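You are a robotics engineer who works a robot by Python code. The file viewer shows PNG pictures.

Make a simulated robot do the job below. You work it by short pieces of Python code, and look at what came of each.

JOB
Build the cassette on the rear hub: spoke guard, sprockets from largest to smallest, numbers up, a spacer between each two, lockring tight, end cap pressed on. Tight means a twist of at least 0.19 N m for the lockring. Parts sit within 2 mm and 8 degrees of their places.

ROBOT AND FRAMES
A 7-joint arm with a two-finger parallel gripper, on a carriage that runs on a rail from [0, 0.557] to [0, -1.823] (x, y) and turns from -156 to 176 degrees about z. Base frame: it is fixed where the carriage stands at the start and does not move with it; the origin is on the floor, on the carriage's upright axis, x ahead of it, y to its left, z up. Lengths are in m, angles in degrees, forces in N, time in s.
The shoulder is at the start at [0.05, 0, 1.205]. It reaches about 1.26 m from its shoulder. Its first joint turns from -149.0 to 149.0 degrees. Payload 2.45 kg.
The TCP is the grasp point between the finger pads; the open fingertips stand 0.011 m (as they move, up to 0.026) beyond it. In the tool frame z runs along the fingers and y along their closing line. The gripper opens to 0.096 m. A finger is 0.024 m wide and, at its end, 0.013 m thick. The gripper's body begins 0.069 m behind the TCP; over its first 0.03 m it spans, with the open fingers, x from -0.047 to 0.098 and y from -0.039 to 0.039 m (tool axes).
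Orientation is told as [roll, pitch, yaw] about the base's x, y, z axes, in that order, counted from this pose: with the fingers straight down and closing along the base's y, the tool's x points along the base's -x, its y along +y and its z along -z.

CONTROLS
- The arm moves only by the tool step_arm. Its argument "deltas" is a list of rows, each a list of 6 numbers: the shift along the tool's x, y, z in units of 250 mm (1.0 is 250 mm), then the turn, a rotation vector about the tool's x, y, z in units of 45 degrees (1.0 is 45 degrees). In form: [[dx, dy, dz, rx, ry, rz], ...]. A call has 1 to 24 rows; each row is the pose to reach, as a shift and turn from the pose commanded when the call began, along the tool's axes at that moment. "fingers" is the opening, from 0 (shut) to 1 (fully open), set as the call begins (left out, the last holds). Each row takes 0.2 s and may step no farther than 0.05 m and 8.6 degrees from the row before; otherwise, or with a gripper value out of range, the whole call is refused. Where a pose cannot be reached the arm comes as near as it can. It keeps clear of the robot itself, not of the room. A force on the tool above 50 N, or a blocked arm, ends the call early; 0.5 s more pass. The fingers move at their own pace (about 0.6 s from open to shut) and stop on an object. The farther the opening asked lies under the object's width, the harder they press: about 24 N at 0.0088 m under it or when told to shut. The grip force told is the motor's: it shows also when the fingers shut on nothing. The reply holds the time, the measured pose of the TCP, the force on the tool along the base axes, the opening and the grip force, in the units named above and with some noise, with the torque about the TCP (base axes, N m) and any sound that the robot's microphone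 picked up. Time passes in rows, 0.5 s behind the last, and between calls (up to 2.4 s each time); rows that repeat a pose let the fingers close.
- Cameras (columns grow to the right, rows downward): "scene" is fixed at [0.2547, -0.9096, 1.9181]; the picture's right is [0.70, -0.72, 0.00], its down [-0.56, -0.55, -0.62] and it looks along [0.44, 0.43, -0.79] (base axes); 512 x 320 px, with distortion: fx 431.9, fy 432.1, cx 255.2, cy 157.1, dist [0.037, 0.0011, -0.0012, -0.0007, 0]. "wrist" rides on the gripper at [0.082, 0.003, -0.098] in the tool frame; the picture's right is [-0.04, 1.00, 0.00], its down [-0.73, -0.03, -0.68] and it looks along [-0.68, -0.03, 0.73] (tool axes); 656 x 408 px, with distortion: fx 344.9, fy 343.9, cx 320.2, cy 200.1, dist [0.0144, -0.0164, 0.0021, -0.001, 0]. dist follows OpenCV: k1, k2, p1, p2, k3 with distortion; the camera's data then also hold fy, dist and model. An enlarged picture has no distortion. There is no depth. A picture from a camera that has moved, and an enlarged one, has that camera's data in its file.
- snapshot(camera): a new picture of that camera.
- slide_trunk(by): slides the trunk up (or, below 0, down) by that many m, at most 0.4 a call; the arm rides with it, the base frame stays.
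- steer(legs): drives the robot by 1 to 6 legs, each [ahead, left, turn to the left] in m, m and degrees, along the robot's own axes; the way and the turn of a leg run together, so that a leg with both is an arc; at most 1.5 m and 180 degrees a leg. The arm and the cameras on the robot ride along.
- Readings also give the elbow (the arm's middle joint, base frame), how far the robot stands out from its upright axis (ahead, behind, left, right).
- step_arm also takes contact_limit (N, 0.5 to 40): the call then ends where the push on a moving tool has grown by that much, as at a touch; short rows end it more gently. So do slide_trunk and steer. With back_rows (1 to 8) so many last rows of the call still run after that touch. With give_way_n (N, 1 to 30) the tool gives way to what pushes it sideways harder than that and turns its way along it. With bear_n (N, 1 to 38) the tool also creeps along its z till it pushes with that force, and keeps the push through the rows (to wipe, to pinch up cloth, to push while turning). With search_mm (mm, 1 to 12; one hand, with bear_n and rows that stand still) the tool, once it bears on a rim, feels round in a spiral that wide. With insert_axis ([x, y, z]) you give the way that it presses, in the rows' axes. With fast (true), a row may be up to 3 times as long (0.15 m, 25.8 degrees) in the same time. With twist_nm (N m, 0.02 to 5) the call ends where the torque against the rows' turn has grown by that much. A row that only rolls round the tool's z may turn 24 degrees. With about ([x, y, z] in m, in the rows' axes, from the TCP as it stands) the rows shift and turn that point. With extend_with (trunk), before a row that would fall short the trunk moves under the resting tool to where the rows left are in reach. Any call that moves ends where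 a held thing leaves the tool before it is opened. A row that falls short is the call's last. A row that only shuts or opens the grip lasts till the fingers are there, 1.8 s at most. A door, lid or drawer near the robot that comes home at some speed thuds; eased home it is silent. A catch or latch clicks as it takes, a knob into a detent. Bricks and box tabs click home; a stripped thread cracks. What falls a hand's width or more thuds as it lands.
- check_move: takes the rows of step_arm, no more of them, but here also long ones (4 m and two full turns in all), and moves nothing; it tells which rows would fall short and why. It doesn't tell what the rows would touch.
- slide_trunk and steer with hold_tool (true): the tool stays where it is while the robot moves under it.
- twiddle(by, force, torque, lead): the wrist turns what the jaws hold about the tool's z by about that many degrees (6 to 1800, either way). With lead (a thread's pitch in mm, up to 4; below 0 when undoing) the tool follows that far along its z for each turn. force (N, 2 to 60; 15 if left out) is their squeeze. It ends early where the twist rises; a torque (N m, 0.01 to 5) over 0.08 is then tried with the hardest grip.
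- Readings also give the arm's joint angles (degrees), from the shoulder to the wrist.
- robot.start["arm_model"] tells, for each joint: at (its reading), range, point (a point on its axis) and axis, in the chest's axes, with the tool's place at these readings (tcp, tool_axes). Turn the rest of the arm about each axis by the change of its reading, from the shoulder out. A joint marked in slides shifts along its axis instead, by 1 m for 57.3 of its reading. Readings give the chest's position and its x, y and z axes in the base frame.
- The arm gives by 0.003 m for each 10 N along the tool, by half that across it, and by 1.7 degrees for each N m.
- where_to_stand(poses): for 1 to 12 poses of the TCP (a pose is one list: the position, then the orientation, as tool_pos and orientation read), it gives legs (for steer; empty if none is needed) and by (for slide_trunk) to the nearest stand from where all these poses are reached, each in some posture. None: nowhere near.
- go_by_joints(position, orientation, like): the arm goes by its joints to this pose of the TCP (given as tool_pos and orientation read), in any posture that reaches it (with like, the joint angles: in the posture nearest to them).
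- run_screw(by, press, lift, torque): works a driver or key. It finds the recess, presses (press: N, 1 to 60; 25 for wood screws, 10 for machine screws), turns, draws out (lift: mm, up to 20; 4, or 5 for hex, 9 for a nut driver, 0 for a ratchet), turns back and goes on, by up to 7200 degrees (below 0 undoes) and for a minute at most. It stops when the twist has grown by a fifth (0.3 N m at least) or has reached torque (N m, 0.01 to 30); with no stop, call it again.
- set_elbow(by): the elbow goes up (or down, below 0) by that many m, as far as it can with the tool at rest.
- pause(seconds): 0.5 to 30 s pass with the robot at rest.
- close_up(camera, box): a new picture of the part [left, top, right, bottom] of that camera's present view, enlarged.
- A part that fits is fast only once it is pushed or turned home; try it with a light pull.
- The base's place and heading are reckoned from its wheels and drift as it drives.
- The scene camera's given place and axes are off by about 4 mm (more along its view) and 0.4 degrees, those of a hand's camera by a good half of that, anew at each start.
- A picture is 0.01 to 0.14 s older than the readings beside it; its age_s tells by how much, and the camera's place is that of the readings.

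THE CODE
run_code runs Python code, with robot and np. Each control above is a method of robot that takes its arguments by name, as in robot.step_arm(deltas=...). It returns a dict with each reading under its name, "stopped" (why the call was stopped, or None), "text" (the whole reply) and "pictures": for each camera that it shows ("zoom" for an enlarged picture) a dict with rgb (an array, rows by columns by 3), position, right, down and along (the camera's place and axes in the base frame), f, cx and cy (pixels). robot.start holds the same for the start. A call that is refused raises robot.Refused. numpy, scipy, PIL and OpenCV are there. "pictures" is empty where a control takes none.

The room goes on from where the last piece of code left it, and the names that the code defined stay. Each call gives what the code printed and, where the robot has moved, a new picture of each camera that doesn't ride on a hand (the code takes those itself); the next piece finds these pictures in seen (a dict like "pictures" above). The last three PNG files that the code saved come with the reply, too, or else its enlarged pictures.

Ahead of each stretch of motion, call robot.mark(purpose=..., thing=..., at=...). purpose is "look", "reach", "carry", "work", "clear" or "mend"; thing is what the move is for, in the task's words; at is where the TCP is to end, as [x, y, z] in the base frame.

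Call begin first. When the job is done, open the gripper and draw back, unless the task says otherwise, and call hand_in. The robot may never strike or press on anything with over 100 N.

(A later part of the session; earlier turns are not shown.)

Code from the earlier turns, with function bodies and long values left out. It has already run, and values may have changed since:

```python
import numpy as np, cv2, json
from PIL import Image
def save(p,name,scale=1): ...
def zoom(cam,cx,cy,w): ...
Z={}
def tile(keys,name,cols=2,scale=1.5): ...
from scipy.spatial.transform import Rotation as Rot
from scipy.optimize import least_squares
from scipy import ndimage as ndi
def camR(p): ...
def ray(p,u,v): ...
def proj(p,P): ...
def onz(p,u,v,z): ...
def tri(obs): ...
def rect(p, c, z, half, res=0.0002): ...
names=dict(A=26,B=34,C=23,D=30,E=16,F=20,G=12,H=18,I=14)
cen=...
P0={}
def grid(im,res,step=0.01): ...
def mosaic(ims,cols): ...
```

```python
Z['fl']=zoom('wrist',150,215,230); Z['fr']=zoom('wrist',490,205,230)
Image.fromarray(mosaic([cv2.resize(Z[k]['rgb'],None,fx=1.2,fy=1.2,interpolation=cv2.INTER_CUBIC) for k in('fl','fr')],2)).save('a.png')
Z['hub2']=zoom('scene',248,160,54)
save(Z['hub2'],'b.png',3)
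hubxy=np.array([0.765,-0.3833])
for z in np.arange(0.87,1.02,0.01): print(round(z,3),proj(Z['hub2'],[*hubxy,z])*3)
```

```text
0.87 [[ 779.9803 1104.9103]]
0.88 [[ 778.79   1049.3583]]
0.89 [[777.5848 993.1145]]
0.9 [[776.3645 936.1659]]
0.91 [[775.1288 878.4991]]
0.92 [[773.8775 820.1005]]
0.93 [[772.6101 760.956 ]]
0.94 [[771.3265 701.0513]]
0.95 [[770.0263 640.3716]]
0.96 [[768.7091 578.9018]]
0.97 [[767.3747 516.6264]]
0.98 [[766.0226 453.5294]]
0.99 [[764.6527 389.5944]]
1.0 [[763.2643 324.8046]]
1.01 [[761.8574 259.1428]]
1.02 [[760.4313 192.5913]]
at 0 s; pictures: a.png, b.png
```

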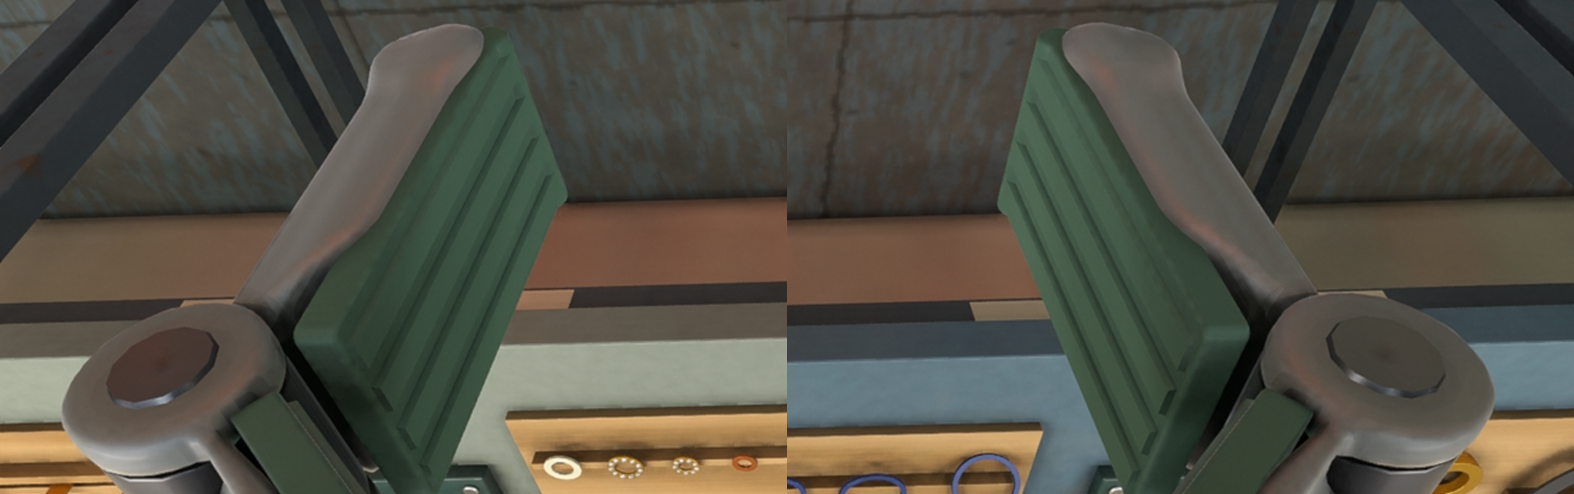

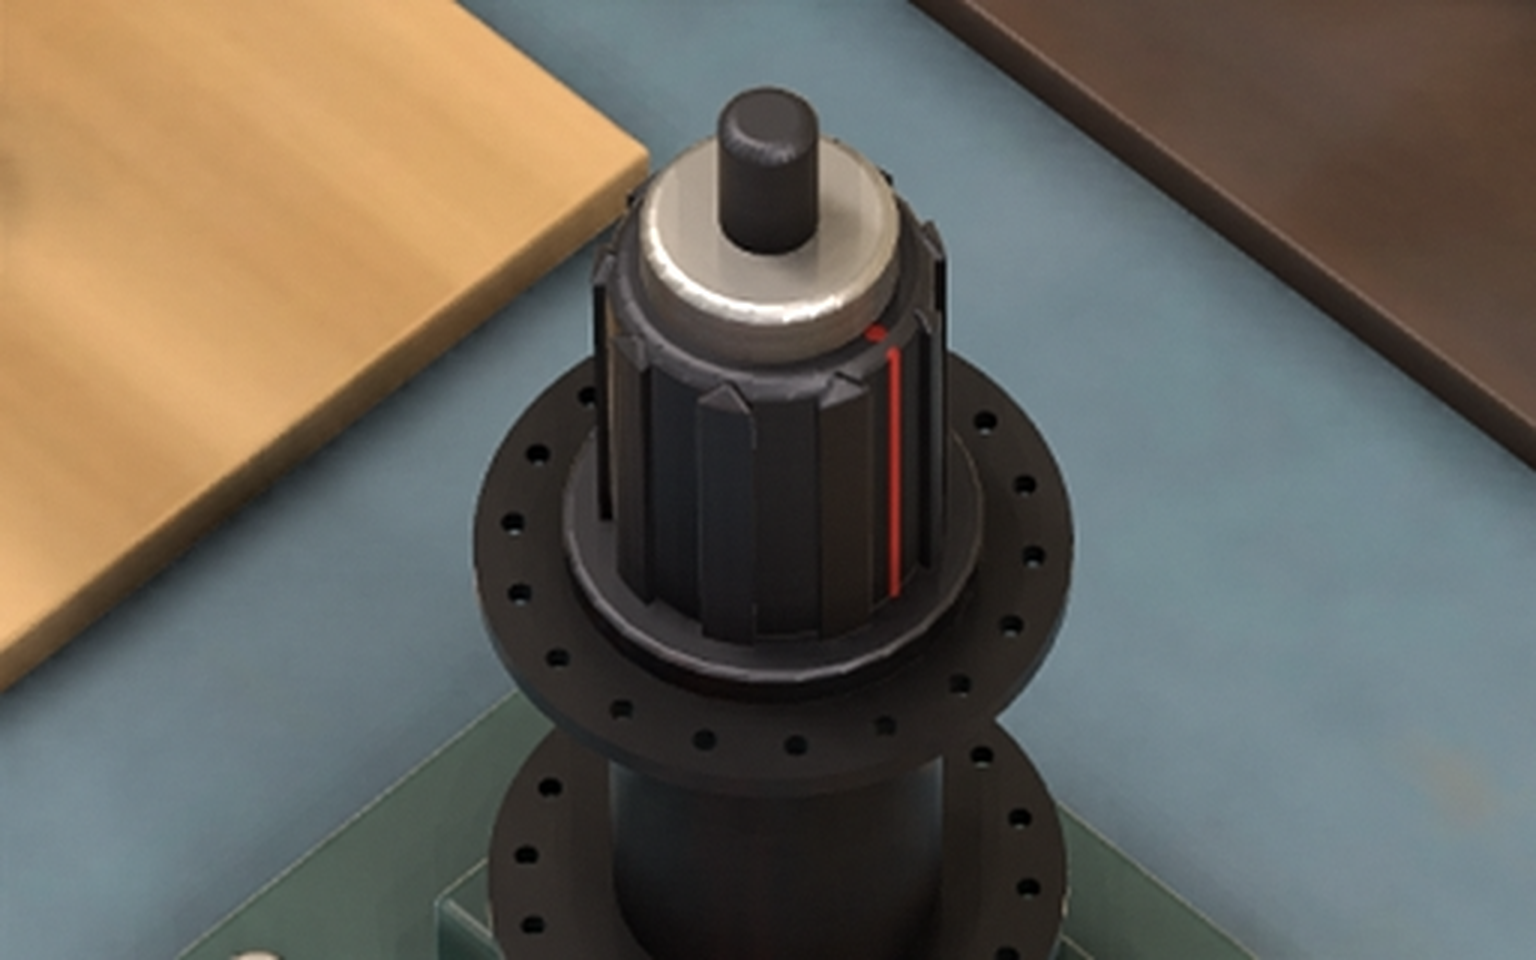

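```python
R0=np.diag([-1.,1,-1])
def Rof(o): return Rot.from_euler('xyz',o,degrees=True).as_matrix()@R0
def oof(R): return Rot.from_matrix(R@R0.T).as_euler('xyz',degrees=True)
st=robot.start; Tp=np.array(st['tool_pos']); TR=Rof(st['orientation'])
def toolcam(p,Tp,TR):
    q=dict(p); q['position']=TR.T@(p['position']-Tp)
    for k in('right','down','along'): q[k]=TR.T@p[k]
    return q
fl=toolcam(Z['fl'],Tp,TR); fr=toolcam(Z['fr'],Tp,TR)
print(fl['position'],fl['right'],fl['down'],fl['along'])
def onplane(p,u,v,ax,val):
    d=ray(p,u,v); return p['position']+d*(val-p['position'][ax])/d[ax]
for (u,v) in [(510,35),(567,195),(345,345),(425,490)]: print('L',onplane(fl,u/1.2,v/1.2,1,-0.048)*1000)
for (u,v) in [(1042,35),(999,207),(1203,340),(1135,490)]: print('R',onplane(fr,(u-787)/1.2,v/1.2,1,0.048)*1000)
# side view of both fingers on the plane x=0.012
def side(p,y0,x=0.012):
    g=np.arange(-0.02,0.02,0.00005); zz=np.arange(-0.03,0.02,0.00005)
    Y,ZZ=np.meshgrid(y0+g,zz); uv=proj(p,np.c_[np.full(Y.size,x),Y.ravel(),ZZ.ravel()]).astype(np.float32)
    im=cv2.remap(p['rgb'],uv[:,0].reshape(Y.shape),uv[:,1].reshape(Y.shape),cv2.INTER_CUBIC)
    im[::100]=(255,255,0); im[:,::100]=(255,255,0); return im
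Image.fromarray(np.hstack([side(fl,-0.055),side(fr,0.055)])).save('a.png')
for poses in ([[1.083,-0.286,0.905,0,0,66],[1.083,-0.619,0.905,0,0,-81],[0.757,-0.109,0.905,0,0,0]],[[1.083,-0.286,0.905,0,0,66],[1.083,-0.119,0.905,0,0,50],[1.083,-0.453,0.905,0,0,50]]):
    print(robot.where_to_stand(poses=poses)['text'])
```

```text
[ 0.0809  0.0034 -0.0984] [-0.0369  0.9993 -0.0009] [-0.7353 -0.0278 -0.6772] [-0.6768 -0.0242  0.7358]
L [ 11.1092 -48.       4.4969]
L [-11.3373 -48.       4.1228]
L [ 12.1845 -48.     -38.6652]
L [ -6.28   -48.     -39.5344]
R [ 9.6356 48.      8.0452]
R [-14.5648  48.       7.7487]
R [ 10.6822  48.     -36.5262]
R [ -9.11    48.     -36.6528]
legs: None
by: None
legs: None
by: None
at 0 s; pictures: scene, a.png
```

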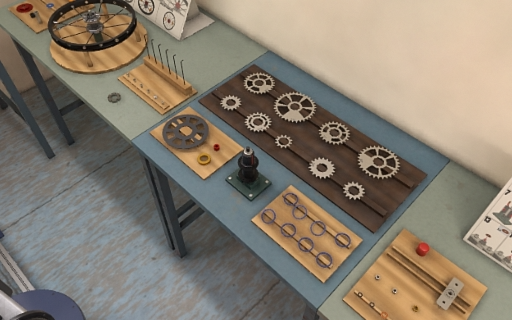

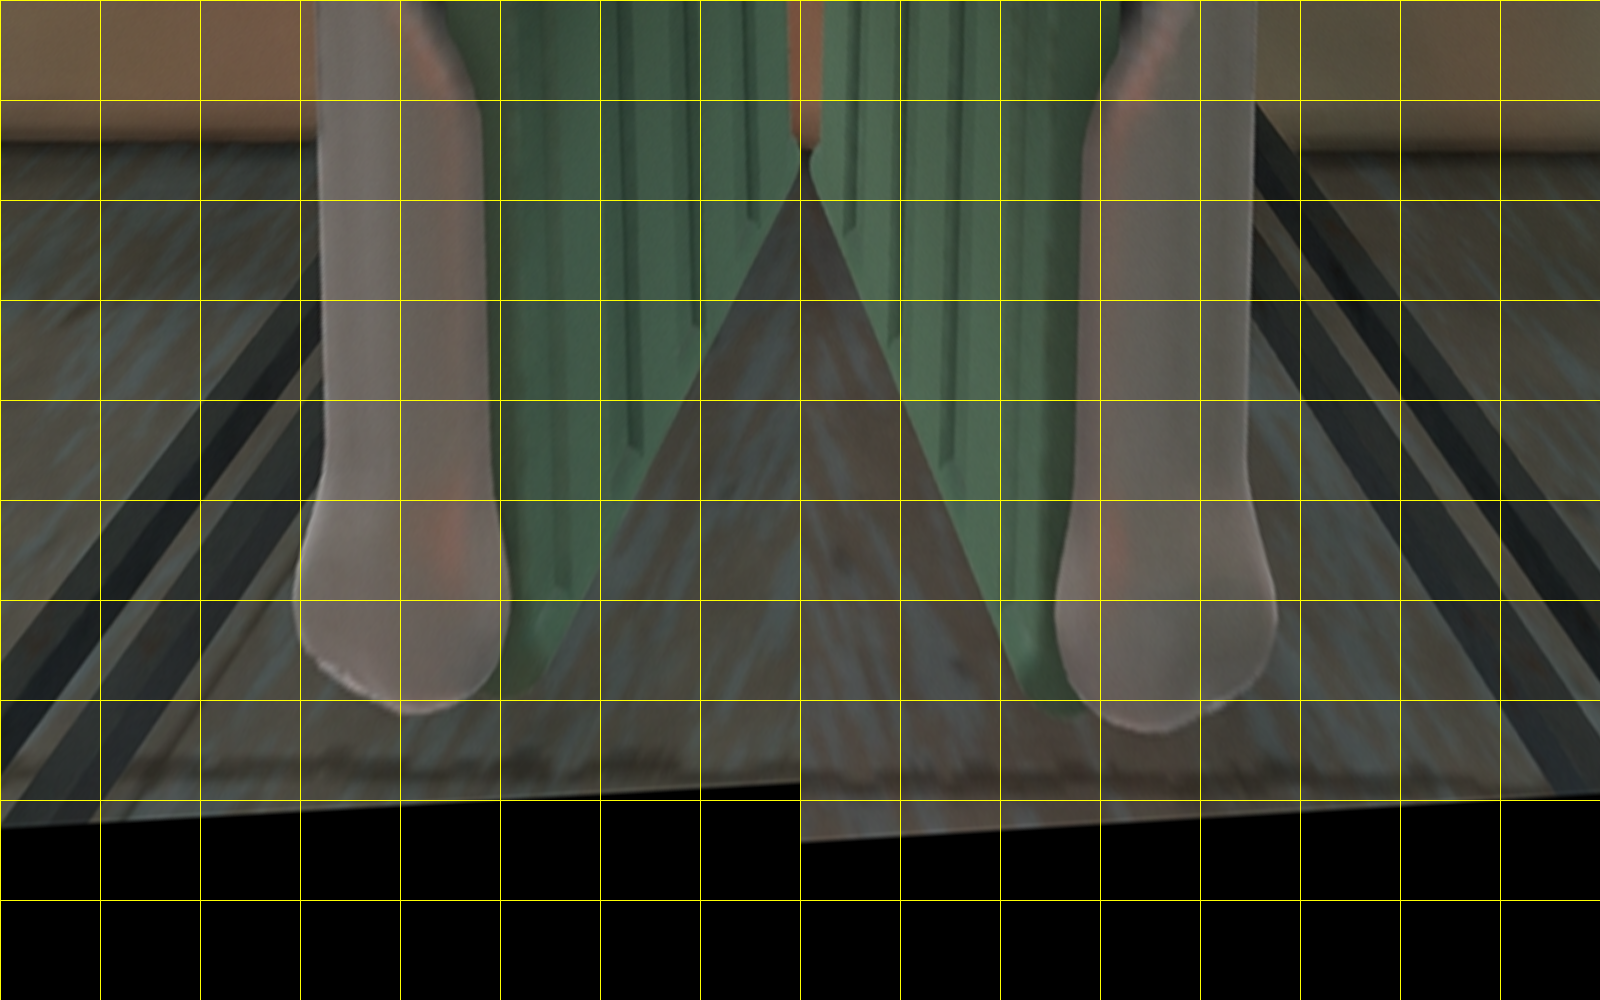

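```python
for x in (1.083,1.07,1.05,1.03,1.0):
    print(x,robot.where_to_stand(poses=[[x,-0.286,0.905,0,0,66]])['text'].replace('\n',' '))
def rows_to(poses,Tp,TR):
    out=[]
    for p,R in poses:
        out.append([*(TR.T@(np.array(p)-Tp)/0.25),*(Rot.from_matrix(TR.T@R).as_rotvec(degrees=True)/45)])
    return [[float(x) for x in r] for r in out]
for x in (1.11,1.10,1.09,1.083,1.07,1.05):
    print(x,robot.check_move(deltas=rows_to([([0.7,-0.3,1.1],Rof([0,0,0])),([x,0,0.905],Rof([0,0,0]))],Tp,TR))['text'])
```

```text
1.083 legs: None by: None
1.07 legs: None by: None
1.05 legs: None by: None
1.03 legs: [[0.0, -0.225, 0.0]] by: 0.0
1.0 legs: [[0.0, -0.15, 0.0]] by: 0.0
1.11 would fall short: row 2 (row 2: joint 3, 4 at its end (1 is at the shoulder); short by 0.011 m and 0.0 degrees; no clear posture reaches the last pose from here; it does with the tool turned by [0.0, -30.0, 0.0] degrees about the base axes; with extend_with the robot looks for a place from which the rows are in reach)
1.1 every row is in reach
1.09 every row is in reach
1.083 every row is in reach
1.07 every row is in reach
1.05 every row is in reach
at 0 s; pictures: scene
```

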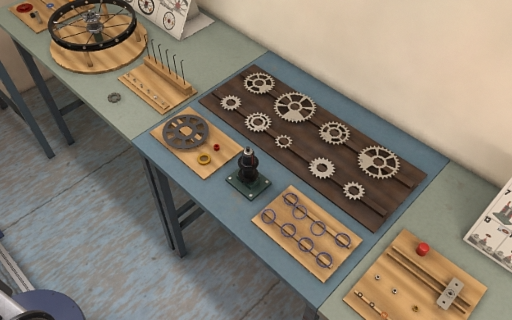

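```python
LOG=[]
def show(r,extra=()):
    ks=['stopped','clock','tool_pos','orientation','wrist_force','moment','opening','grip_force',*extra]
    print(' | '.join(f"{k}: {r.get(k)}" for k in ks))
robot.mark(purpose='reach',thing='spoke guard',at=[0.757,-0.109,0.90])
r=robot.steer(legs=[[0,-0.452,0]]); print(r['text']); last=r
w=robot.snapshot(camera='wrist'); print(w['text']); print({a:b for a,b in w['pictures']['wrist'].items() if a!='rgb'})
save(w['pictures']['wrist'],'a.png')
```

```text
clock: 3.0
tool_pos: [0.1982, -1.1777, 1.2049]
orientation: [-0.1, -0.1, -0.1]
wrist_force: [0.0, 0.1, -0.3]
moment: [0.01, 0.02, -0.04]
opening: 0.0959
grip_force: 0.0
joint angles: [78.4, 106.4, 11.5, 6.1, 0.0, -106.3, -78.4]
elbow: [0.1797, -1.0854, 1.3912]
trunk travel left (down, up): [-0.71, 0.0]
robot x, y, heading: [-0.0039, -0.4553, 0.2]
stands out: [0.245, 0.267, 1.224, 1.576]
chest position: [0.0003, -0.4573, 1.2047]
chest axes: [[1.0, 0.0, 0.0], [0.0, 1.0, 0.0001], [0.0, -0.0001, 1.0]]
taken
{'position': array([ 0.1145, -1.1746,  1.3024]), 'right': array([ 0.0402,  0.9992, -0.0016]), 'down': array([ 0.7331, -0.0284,  0.6796]), 'along': array([ 0.6789, -0.0285, -0.7336]), 'f': 344.9, 'cx': 320.2, 'cy': 200.1, 'fy': 343.9, 'dist': array([ 0.0144, -0.0164,  0.0021, -0.001 ,  0.    ]), 'model': 'radial', 'age_s': 0.026}
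at 3 s; pictures: scene, a.png
```

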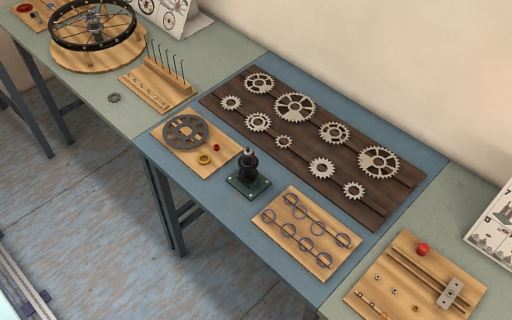

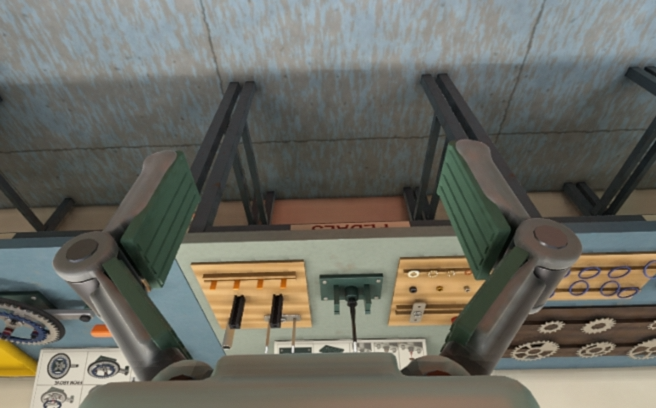

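```python
from scipy.spatial.transform import Slerp
CMD=[np.array([0.1973,-1.1778,1.2046]),Rof([-0.08,-0.08,-0.05])]
def Ry(yaw,lean=0.,side=0.):
    # yaw about base z; lean about tool y (lean>0: hand camera goes more overhead); side about tool x
    return Rof([0,0,yaw])@Rot.from_euler('y',lean,degrees=True).as_matrix()@Rot.from_euler('x',side,degrees=True).as_matrix()
def path(wps,blend=0.04,vmax=0.044,wmax=8.0,start=None,ease=True):
    s0=start or CMD
    P=[np.array(s0[0],float)]+[np.array(w[0],float) for w in wps]; Rs=[s0[1]]+[w[1] for w in wps]
    n=len(P); sl=Slerp(np.arange(n),Rot.from_matrix(np.array(Rs)))
    L=[np.linalg.norm(P[i+1]-P[i]) for i in range(n-1)]
    bl=blend if hasattr(blend,'__len__') else [blend]*(n-2)
    lin=lambda t:(lambda i:P[i]+(t-i)*(P[i+1]-P[i]))(min(int(t),n-2))
    ts=np.linspace(0,n-1,200*(n-1)+1); pts=np.array([lin(t) for t in ts])
    for i in range(1,n-1):
        a=min(0.5,bl[i-1]/max(L[i-1],1e-6)); b=min(0.5,bl[i-1]/max(L[i],1e-6))
        m=(ts>=i-a)&(ts<=i+b)
        if m.sum()<2: continue
        u=((ts[m]-(i-a))/(a+b))[:,None]
        pts[m]=(1-u)**2*lin(i-a)+2*u*(1-u)*P[i]+u**2*lin(i+b)
    rs=sl(ts); da=np.degrees((rs[:-1].inv()*rs[1:]).magnitude()); dp=np.linalg.norm(np.diff(pts,axis=0),axis=1)
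    s=np.r_[0,np.cumsum(np.maximum(dp/vmax,da/wmax)+1e-9)]; S=s[-1]
    if ease:
        N=max(1,int(np.ceil(S+1.4))) if S>0.3 else 1
        v=np.ones(N)
        if N>=2: v[0]=0.5; v[-1]=0.35
        if N>=4: v[-2]=0.75
    else: N=max(1,int(np.ceil(S))); v=np.ones(N)
    q=np.cumsum(v)/v.sum()*S
    tq=np.interp(q,s,ts)
    return [(np.array([np.interp(x,s,pts[:,k]) for k in range(3)]),sl(min(t,n-1)).as_matrix()) for x,t in zip(q,tq)]
def run(poses,quiet=False,**kw):
    global last
    while poses:
        k=len(poses) if len(poses)<=24 else (len(poses)+1)//2 if len(poses)<=48 else 24
        part,poses=poses[:k],poses[k:]
        r=robot.step_arm(deltas=rows_to(part,*CMD),**kw); last=r
        mp,mR=np.array(r['tool_pos']),Rof(r['orientation'])
        if r['stopped']: CMD[0],CMD[1]=mp,mR
        else: CMD[0],CMD[1]=part[-1][0].copy(),part[-1][1].copy()
        LOG.append(dict(cmd=CMD[0].copy(),cmdR=CMD[1].copy(),p=mp,R=mR,r={a:b for a,b in r.items() if a!='pictures'}))
        if not quiet:
            show(r); print('   meas-cmd mm',(mp-CMD[0])*1000,'deg',Rot.from_matrix(mR@CMD[1].T).as_rotvec(degrees=True))
            ex=[l for l in r['text'].split('\n') if l.split(':')[0] not in ('clock','tool_pos','orientation','wrist_force','moment','opening','grip_force','joint angles','elbow','trunk travel left (down, up)','robot x, y, heading','stands out','chest position','chest axes')]
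            if ex: print('   TEXT',ex)
        if r['stopped']: break
    return r
def go(*wps,blend=0.04,vmax=0.044,wmax=8.0,ease=True,**kw): return run(path(wps,blend,vmax,wmax,ease=ease),**kw)
VIEWS={}
def wsnap(name):
    p=robot.snapshot(camera='wrist')['pictures']['wrist']
    p['cmd']=CMD[0].copy(); p['cmdR']=CMD[1].copy(); p['opening']=last['opening']; p['zooms']={}
    VIEWS[name]=p; return p
def wzoom(name,key,P,w=110):
    p=VIEWS[name]; u,v=proj(p,P)[0] if len(P)==3 else P
    h=w*408/656; u=float(np.clip(u,w/2,656-w/2)); v=float(np.clip(v,h/2,408-h/2))
    z=zoom('wrist',u,v,w); p['zooms'][key]=z; return z
print(Ry(0,20)@np.array([0.082,0,-0.098]))
robot.mark(purpose='reach',thing='spoke guard',at=[0.757,-0.109,0.90])
r=go(([0.52,-0.95,1.16],Ry(0)),([0.70,-0.60,1.02],Ry(0)),blend=0.25)
p=wsnap('v1'); save(p,'a.png',2); print(p['position']-CMD[0])
p2=robot.snapshot(camera='wrist')['pictures']['wrist']; print(p2['position']-CMD[0], np.abs(p2['rgb'].astype(int)-p['rgb']).mean())
```

```text
[-0.0435  0.      0.1201]
stopped: None | clock: 7.5 | tool_pos: [0.6995, -0.5974, 1.0204] | orientation: [-0.2, 0.0, -0.1] | wrist_force: [-0.1, 0.9, -0.4] | moment: [-0.04, -0.03, 0.03] | opening: 0.0959 | grip_force: 0.0
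   meas-cmd mm [-0.5  2.6  0.4] deg [-0.2     0.0002 -0.1   ]
   TEXT ["joints allow a turn about the tool's z of: [180.0, -160.0]"]
[-0.0824  0.005   0.0989]
[-0.0824  0.005   0.0989] 3.81081868723099
at 8 s; pictures: scene, a.png
```

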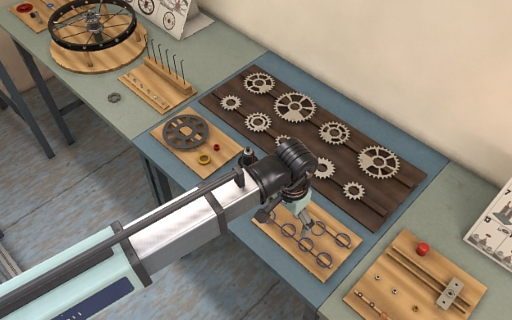

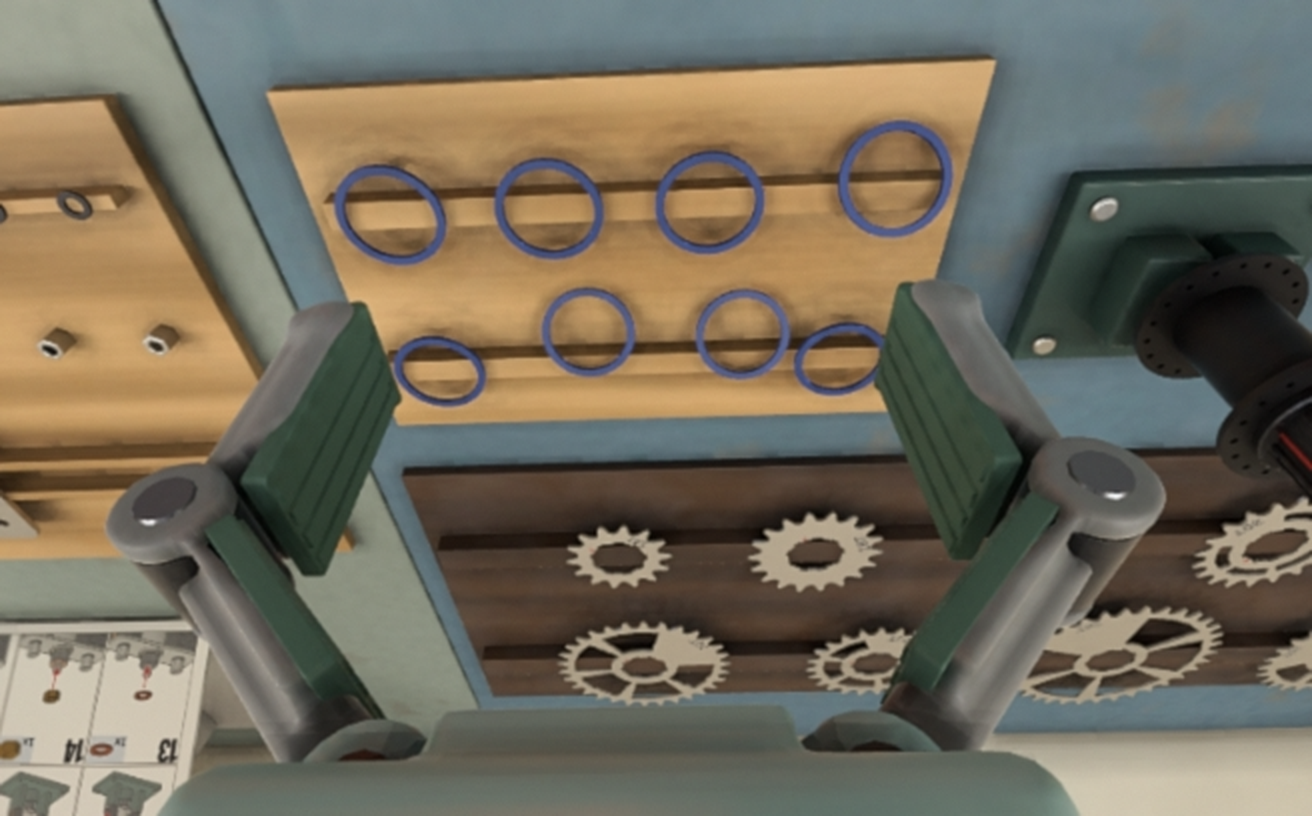

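```python
spx={'f1':(195,107),'f2':(275,104),'f3':(355,101),'f4':(447,89),'b1':(220,186),'b2':(294,166),'b3':(371,167),'b4':(420,179)}
for k,uv in spx.items(): wzoom('v1',k,uv,110)
for k,uv in {'I':(309,278),'H':(408,275),'D':(322,332),'bolt':(540,140)}.items(): wzoom('v1',k,uv,110 if k!='bolt' else 170)
Image.fromarray(mosaic([VIEWS['v1']['zooms'][k]['rgb'] for k in ('f3','f4','b2','b3')],2)).save('b.png')
r=go(([0.715,-0.50,1.06],Ry(6)),([0.735,-0.39,1.06],Ry(15)),blend=0.1)
p=wsnap('v2'); save(p,'a.png',2); print(p['position']-CMD[0]-CMD[1]@np.array([0.082,0.003,-0.098]))
z=wzoom('v2','hub',[0.765,-0.383,1.0],150); save(z,'c.png',2)
```

```text
stopped: None | clock: 9.4 | tool_pos: [0.7346, -0.3901, 1.06] | orientation: [-0.5, 0.1, 14.9] | wrist_force: [-0.4, 0.1, 0.2] | moment: [0.0, 0.0, 0.04] | opening: 0.0959 | grip_force: 0.0
   meas-cmd mm [-0.4 -0.1  0. ] deg [-0.5089 -0.0324 -0.0996]
   TEXT ["joints allow a turn about the tool's z of: [180.0, -160.0]"]
[-0.0005  0.0013 -0.0005]
at 9 s; pictures: scene, b.png, a.png, c.png
```

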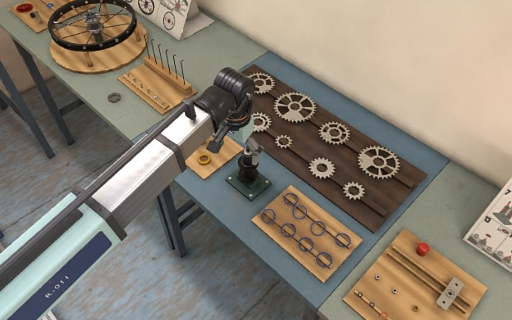

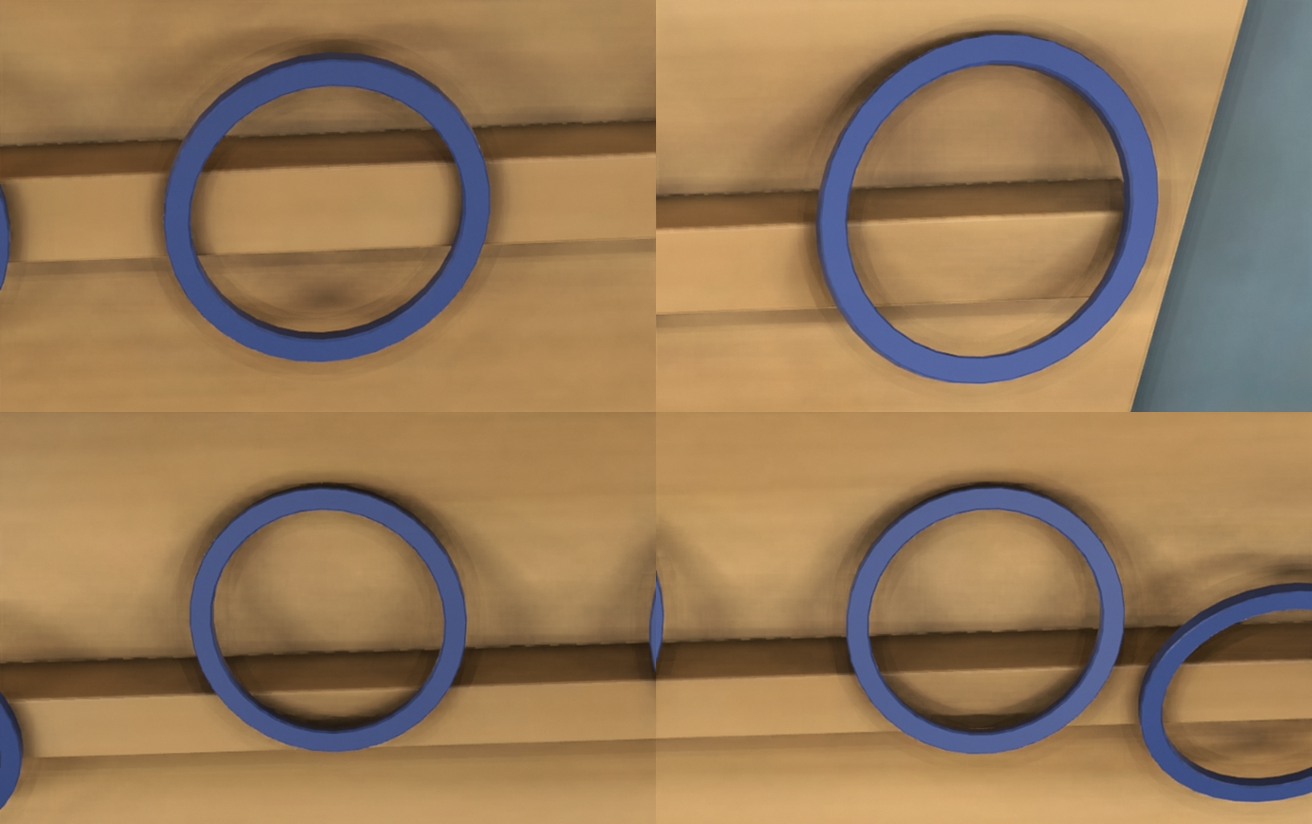

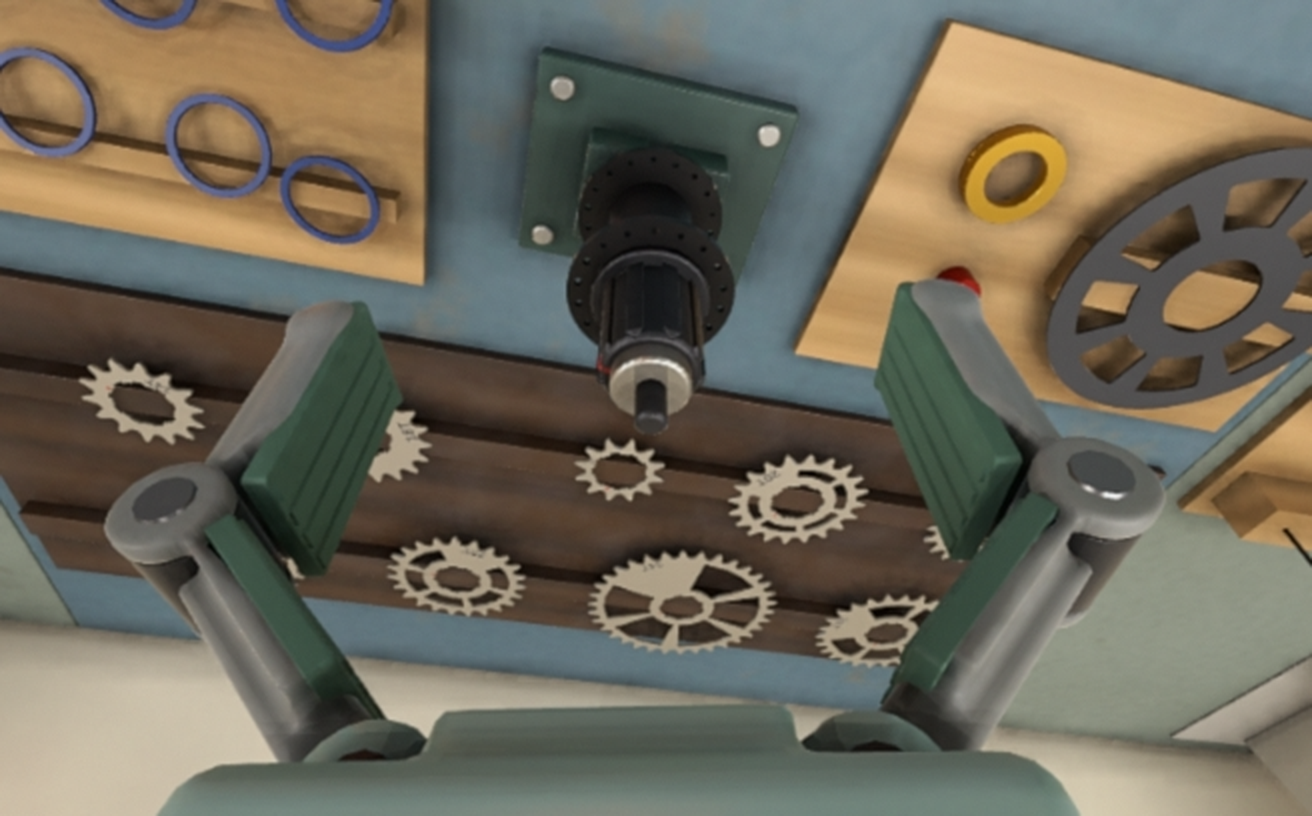

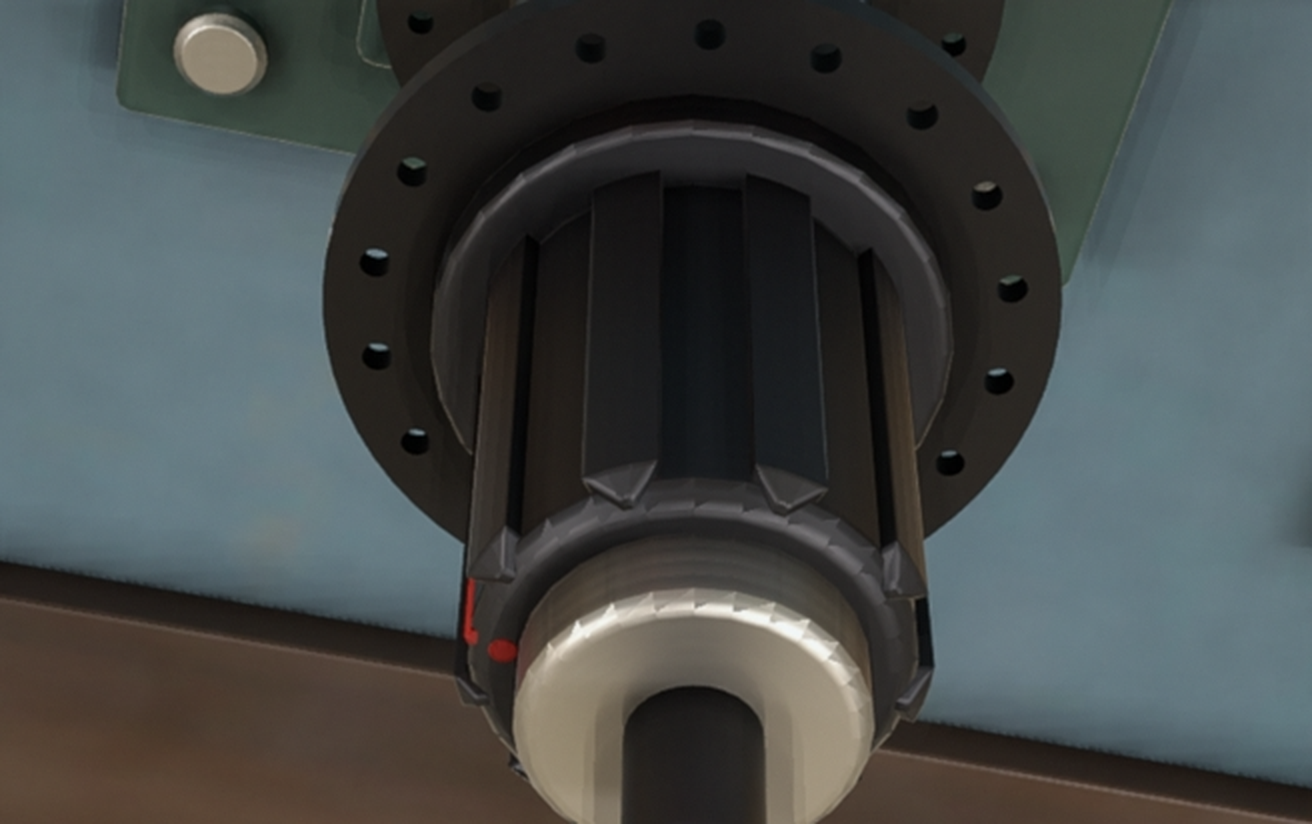

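```python
for k,uv in {'top':(326,190),'bolt1':(281,44),'bolt2':(384,67),'bolt3':(271,117),'lock':(507,87),'guard':(590,145),'b3':(109,73),'b4':(165,100),'b2':(30,52),'I':(71,201),'G':(310,235),'F':(399,250),'C':(228,288),'B':(341,302),'flange':(326,135)}.items():
    wzoom('v2',k,uv,{'guard':170,'B':120}.get(k,110))
def samp(img,uv,order=1):
    uv=np.asarray(uv); return ndi.map_coordinates(img,[uv[...,1],uv[...,0]],order=order,mode='nearest')
def inimg(p,uv,m=2):
    h,w=p['rgb'].shape[:2]; return (uv[...,0]>m)&(uv[...,0]<w-1-m)&(uv[...,1]>m)&(uv[...,1]<h-1-m)
def gray(p,s=0.8): return ndi.gaussian_filter(p['rgb'].astype(float).mean(2),s)
def radial_edges(p,img,c,R,rs,ths,sign,thr=None):
    # R: 3x3 frame of the plane; returns 3D points at strongest edge along each radius (sign: +1 brighter outward)
    pts=c+rs[None,:,None]*(np.cos(ths)[:,None,None]*R[:,0]+np.sin(ths)[:,None,None]*R[:,1])
    uv=proj(p,pts.reshape(-1,3)).reshape(len(ths),len(rs),2); ok=inimg(p,uv).all(1)
    v=samp(img,uv); g=np.gradient(ndi.gaussian_filter1d(v,1.0,axis=1),axis=1); g=np.abs(g) if sign==0 else sign*g
    i=np.clip(g.argmax(1),1,len(rs)-2); a=np.arange(len(ths)); y0,y1,y2=g[a,i-1],g[a,i],g[a,i+1]
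    d=np.clip(0.5*(y0-y2)/(y0-2*y1+y2-1e-9),-1,1); r=rs[i]+d*(rs[1]-rs[0])
    ok&=(g.argmax(1)>0)&(g.argmax(1)<len(rs)-1)
    P=c+r[:,None]*(np.cos(ths)[:,None]*R[:,0]+np.sin(ths)[:,None]*R[:,1])
    return proj(p,P),y1,ok
def rays(p,uv):
    d=np.c_[(uv[:,0]-p['cx'])/p['f'],(uv[:,1]-p['cy'])/p['f'],np.ones(len(uv))]@camR(p); return d
def toplane(p,uv,c,R):
    d=rays(p,uv); t=((c-p['position'])@R[:,2])/(d@R[:,2]); return ((p['position']+d*t[:,None])-c)@R[:,:2]
TIP={n:0.0127/2/np.sin(np.pi/n)+0.002 for n in names.values()}
def brightmask_contour(p,c,n,rin=0.0085):
    # sub-pixel outline of the bright top face near the teeth
    g=gray(p,0.7); R=np.eye(3); ths=np.linspace(0,2*np.pi,720,endpoint=False)
    ring=c+(TIP[n]-0.0078 if n>12 else 0.0195)*np.c_[np.cos(ths),np.sin(ths),0*ths]; uv=proj(p,ring); hi=np.percentile(samp(g,uv[inimg(p,uv)]),70)
    ring=c+(TIP[n]+0.003)*np.c_[np.cos(ths),np.sin(ths),0*ths]; uv=proj(p,ring); lo=np.percentile(samp(g,uv[inimg(p,uv)]),50)
    up=cv2.resize(g,None,fx=3,fy=3,interpolation=cv2.INTER_LINEAR); m=(up>lo+0.62*(hi-lo)).astype(np.uint8)
    cs,_=cv2.findContours(m,cv2.RETR_LIST,cv2.CHAIN_APPROX_NONE); uv=(np.vstack([x[:,0] for x in cs if len(x)>60])+0.5)/3-0.5
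    return uv[inimg(p,uv)][::2]
def fit_teeth(p,c,n,it=3,plot=False):
    c=np.array(c,float); uv=brightmask_contour(p,c,n); q=toplane(p,uv,c,np.eye(3))*1000; T=TIP[n]*1000
    # coarse centre by tip circle
    best=None
    for dx in np.arange(-7,7.1,1):
        for dy in np.arange(-7,7.1,1):
            r=np.hypot(q[:,0]-dx,q[:,1]-dy); s=((r>T-6.6)&(r<T+0.4)).sum()-3*((r>T+0.6)&(r<T+3)).sum()-2*((r>T-9)&(r<T-7)).sum()
            if best is None or s>best[0]: best=(s,dx,dy)
    x=np.array(best[1:],float)
    for _ in range(it):
        r=np.hypot(*(q-x).T); m=(r>T-7.8)&(r<T+1.5); qq=q[m]
        def res(x,ret=False):
            d=qq-x; r=np.hypot(*d.T); th=np.arctan2(d[:,1],d[:,0])
            A=np.column_stack([np.ones_like(th)]+[f(k*n*th) for k in (1,2,3,4) for f in (np.cos,np.sin)])
            w=np.ones_like(r)
            for _ in range(3):
                co=np.linalg.lstsq(A*w[:,None],r*w,rcond=None)[0]; e=A@co-r; w=1/np.sqrt(1+(e/0.4)**2)
            dA=np.column_stack([0*th]+[s*k*n*f(k*n*th) for k in (1,2,3,4) for s,f in ((-1,np.sin),(1,np.cos))])
            e=e/np.sqrt(1+(dA@co/r)**2)
            return (co,e) if ret else e
        x=least_squares(res,x,loss='cauchy',f_scale=0.2).x
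    co,e=res(x,True); ph=np.degrees(np.arctan2(co[2],co[1]))/n
    return c+np.r_[x/1000,0],ph,co[0]-T,np.median(np.abs(e))
OBS=[]
for k in names:
    c,ph,dr,e=fit_teeth(Z[k],P0[k],names[k]); print('scene',k,names[k],c,round(ph,2),round(dr,2),round(e,3)); OBS.append(('scene',k,Z[k],proj(Z[k],c)[0]))
for vn in('v1','v2'):
    for k,z in VIEWS[vn]['zooms'].items():
        if k in names:
            c,ph,dr,e=fit_teeth(z,P0[k],names[k]); print(vn,k,names[k],c,(c-P0[k])*1000,round(ph,2),round(dr,2),round(e,3)); OBS.append((vn,k,z,proj(z,c)[0]))
```

```text
scene A 26 [ 1.0836 -0.1191  0.887 ] -3.33 -4.64 0.157
scene B 34 [ 1.0834 -0.2859  0.887 ] 3.02 -4.81 0.156
scene C 23 [ 1.0832 -0.4524  0.887 ] -3.44 -4.33 0.109
scene D 30 [ 1.0831 -0.6189  0.887 ] -2.13 -4.67 0.16
scene E 16 [ 0.9471 -0.1184  0.887 ] 8.5 -4.02 0.086
scene F 20 [ 0.947  -0.2456  0.887 ] -8.23 -4.24 0.109
scene G 12 [ 0.9437 -0.3605  0.887 ] -4.33 -3.86 0.06
scene H 18 [ 0.9468 -0.5117  0.887 ] -7.91 -4.04 0.078
scene I 14 [ 0.9465 -0.6283  0.887 ] -9.43 -3.87 0.068
v1 I 14 [ 0.9419 -0.6261  0.887 ] [-4.6432  2.5927  0.    ] 6.74 -2.65 0.849
v1 H 18 [ 0.9546 -0.5095  0.887 ] [7.8397 2.5451 0.    ] -8.47 -3.27 0.896
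v1 D 30 [ 1.0893 -0.6134  0.887 ] [5.8267 5.4412 0.    ] -5.38 -3.91 0.858
v2 I 14 [ 0.9486 -0.6226  0.887 ] [2.1285 6.1582 0.    ] 1.84 -2.83 1.439
v2 G 12 [ 0.939  -0.3632  0.887 ] [-4.7688 -2.519   0.    ] -11.64 -2.88 0.968
v2 F 20 [ 0.9523 -0.2531  0.887 ] [ 5.4957 -7.2443  0.    ] 1.13 -2.98 1.427
v2 C 23 [ 1.0814 -0.4498  0.887 ] [-1.72    2.8946  0.    ] 1.77 -3.09 1.253
v2 B 34 [ 1.0909 -0.2809  0.887 ] [7.5613 5.3565 0.    ] 0.77 -4.16 0.851
at 9 s; pictures: 075_zoom.png, 076_zoom.png, 077_zoom.png
```

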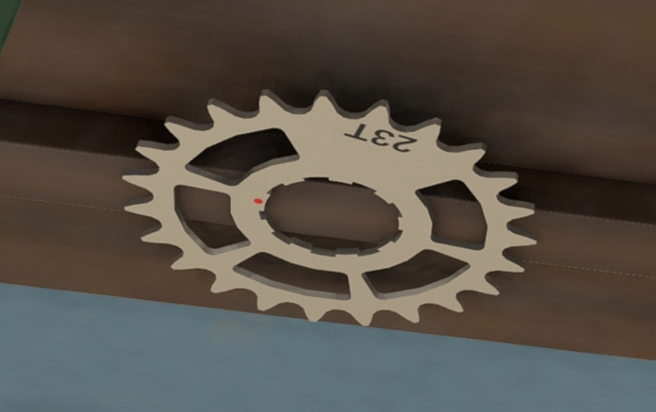

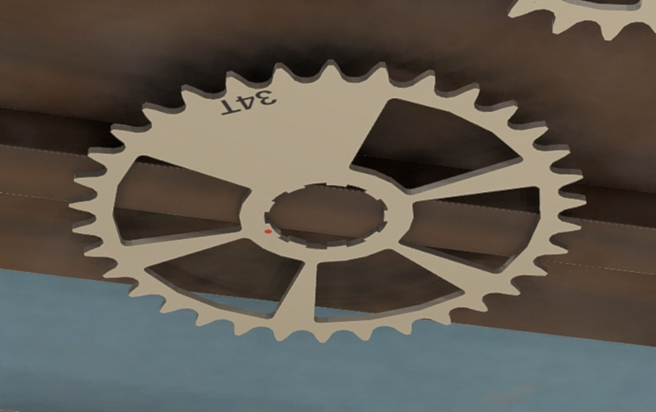

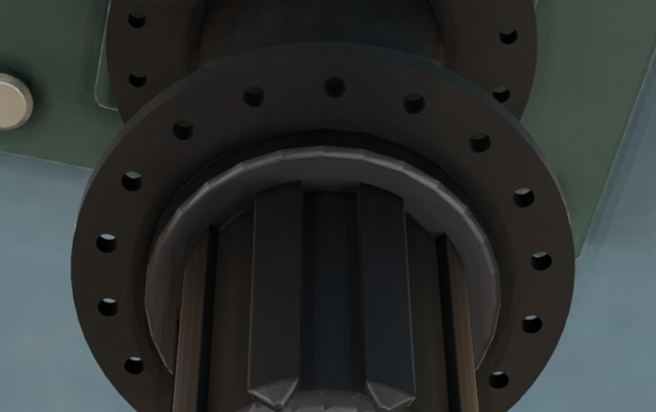

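```python
def bore_guess(p,c,half=0.05):
    res=0.0002; im=rect(p,c,c[2],half,res).astype(float).mean(2); v=im[im>0]
    t,_=cv2.threshold(v.astype(np.uint8),0,255,cv2.THRESH_OTSU); lab,nl=ndi.label(im<t); best=None
    for i in range(1,nl+1):
        yy,xx=np.nonzero(lab==i); a=len(yy)*(res*1000)**2
        if 700<a<1100:
            ev=np.linalg.eigvalsh(np.cov(xx,yy)); s=ev[1]/ev[0]
            if best is None or s<best[0]: best=(s,xx.mean(),yy.mean())
    n=im.shape[0]
    return None if best is None else np.array([c[0]+(best[1]-(n-1)/2)*res,c[1]-(best[2]-(n-1)/2)*res,c[2]])
OBS=[o for o in OBS if o[0]=='scene']
for vn in('v1','v2'):
    for k,z in VIEWS[vn]['zooms'].items():
        if k in names:
            g=bore_guess(z,P0[k])
            if g is None: print('none',vn,k); continue
            c,ph,dr,e=fit_teeth(z,g,names[k]); print(vn,k,names[k],c,(c-P0[k])*1000,round(ph,2),round(dr,2),round(e,3)); OBS.append((vn,k,z,proj(z,c)[0]))
Image.fromarray(mosaic([VIEWS['v2']['zooms'][k]['rgb'] for k in ('bolt1','bolt2','bolt3','lock')],2)).save('a.png')
save(VIEWS['v2']['zooms']['top'],'b.png',2); save(VIEWS['v2']['zooms']['guard'],'c.png',2)
```

```text
v1 I 14 [ 0.9576 -0.6225  0.887 ] [11.0894  6.2177  0.    ] -9.16 -4.38 0.061
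v1 H 18 [ 0.9575 -0.509   0.887 ] [10.7513  3.0706  0.    ] -7.55 -4.68 0.076
v1 D 30 [ 1.0924 -0.6126  0.887 ] [8.8546 6.283  0.    ] -1.89 -5.27 0.205
v2 I 14 [ 0.961  -0.6142  0.887 ] [14.4606 14.5025  0.    ] -9.18 -4.39 0.053
v2 G 12 [ 0.957  -0.3539  0.887 ] [13.2833  6.789   0.    ] -3.94 -4.21 0.047
v2 F 20 [ 0.9597 -0.242   0.887 ] [12.9106  3.8525  0.    ] -7.76 -4.91 0.051
v2 C 23 [ 1.0944 -0.442   0.887 ] [11.296 10.675  0.   ] -3.08 -5.12 0.073
v2 B 34 [ 1.0939 -0.2796  0.887 ] [10.4879  6.6328  0.    ] 3.47 -5.61 0.14
at 9 s; pictures: a.png, b.png, c.png
```

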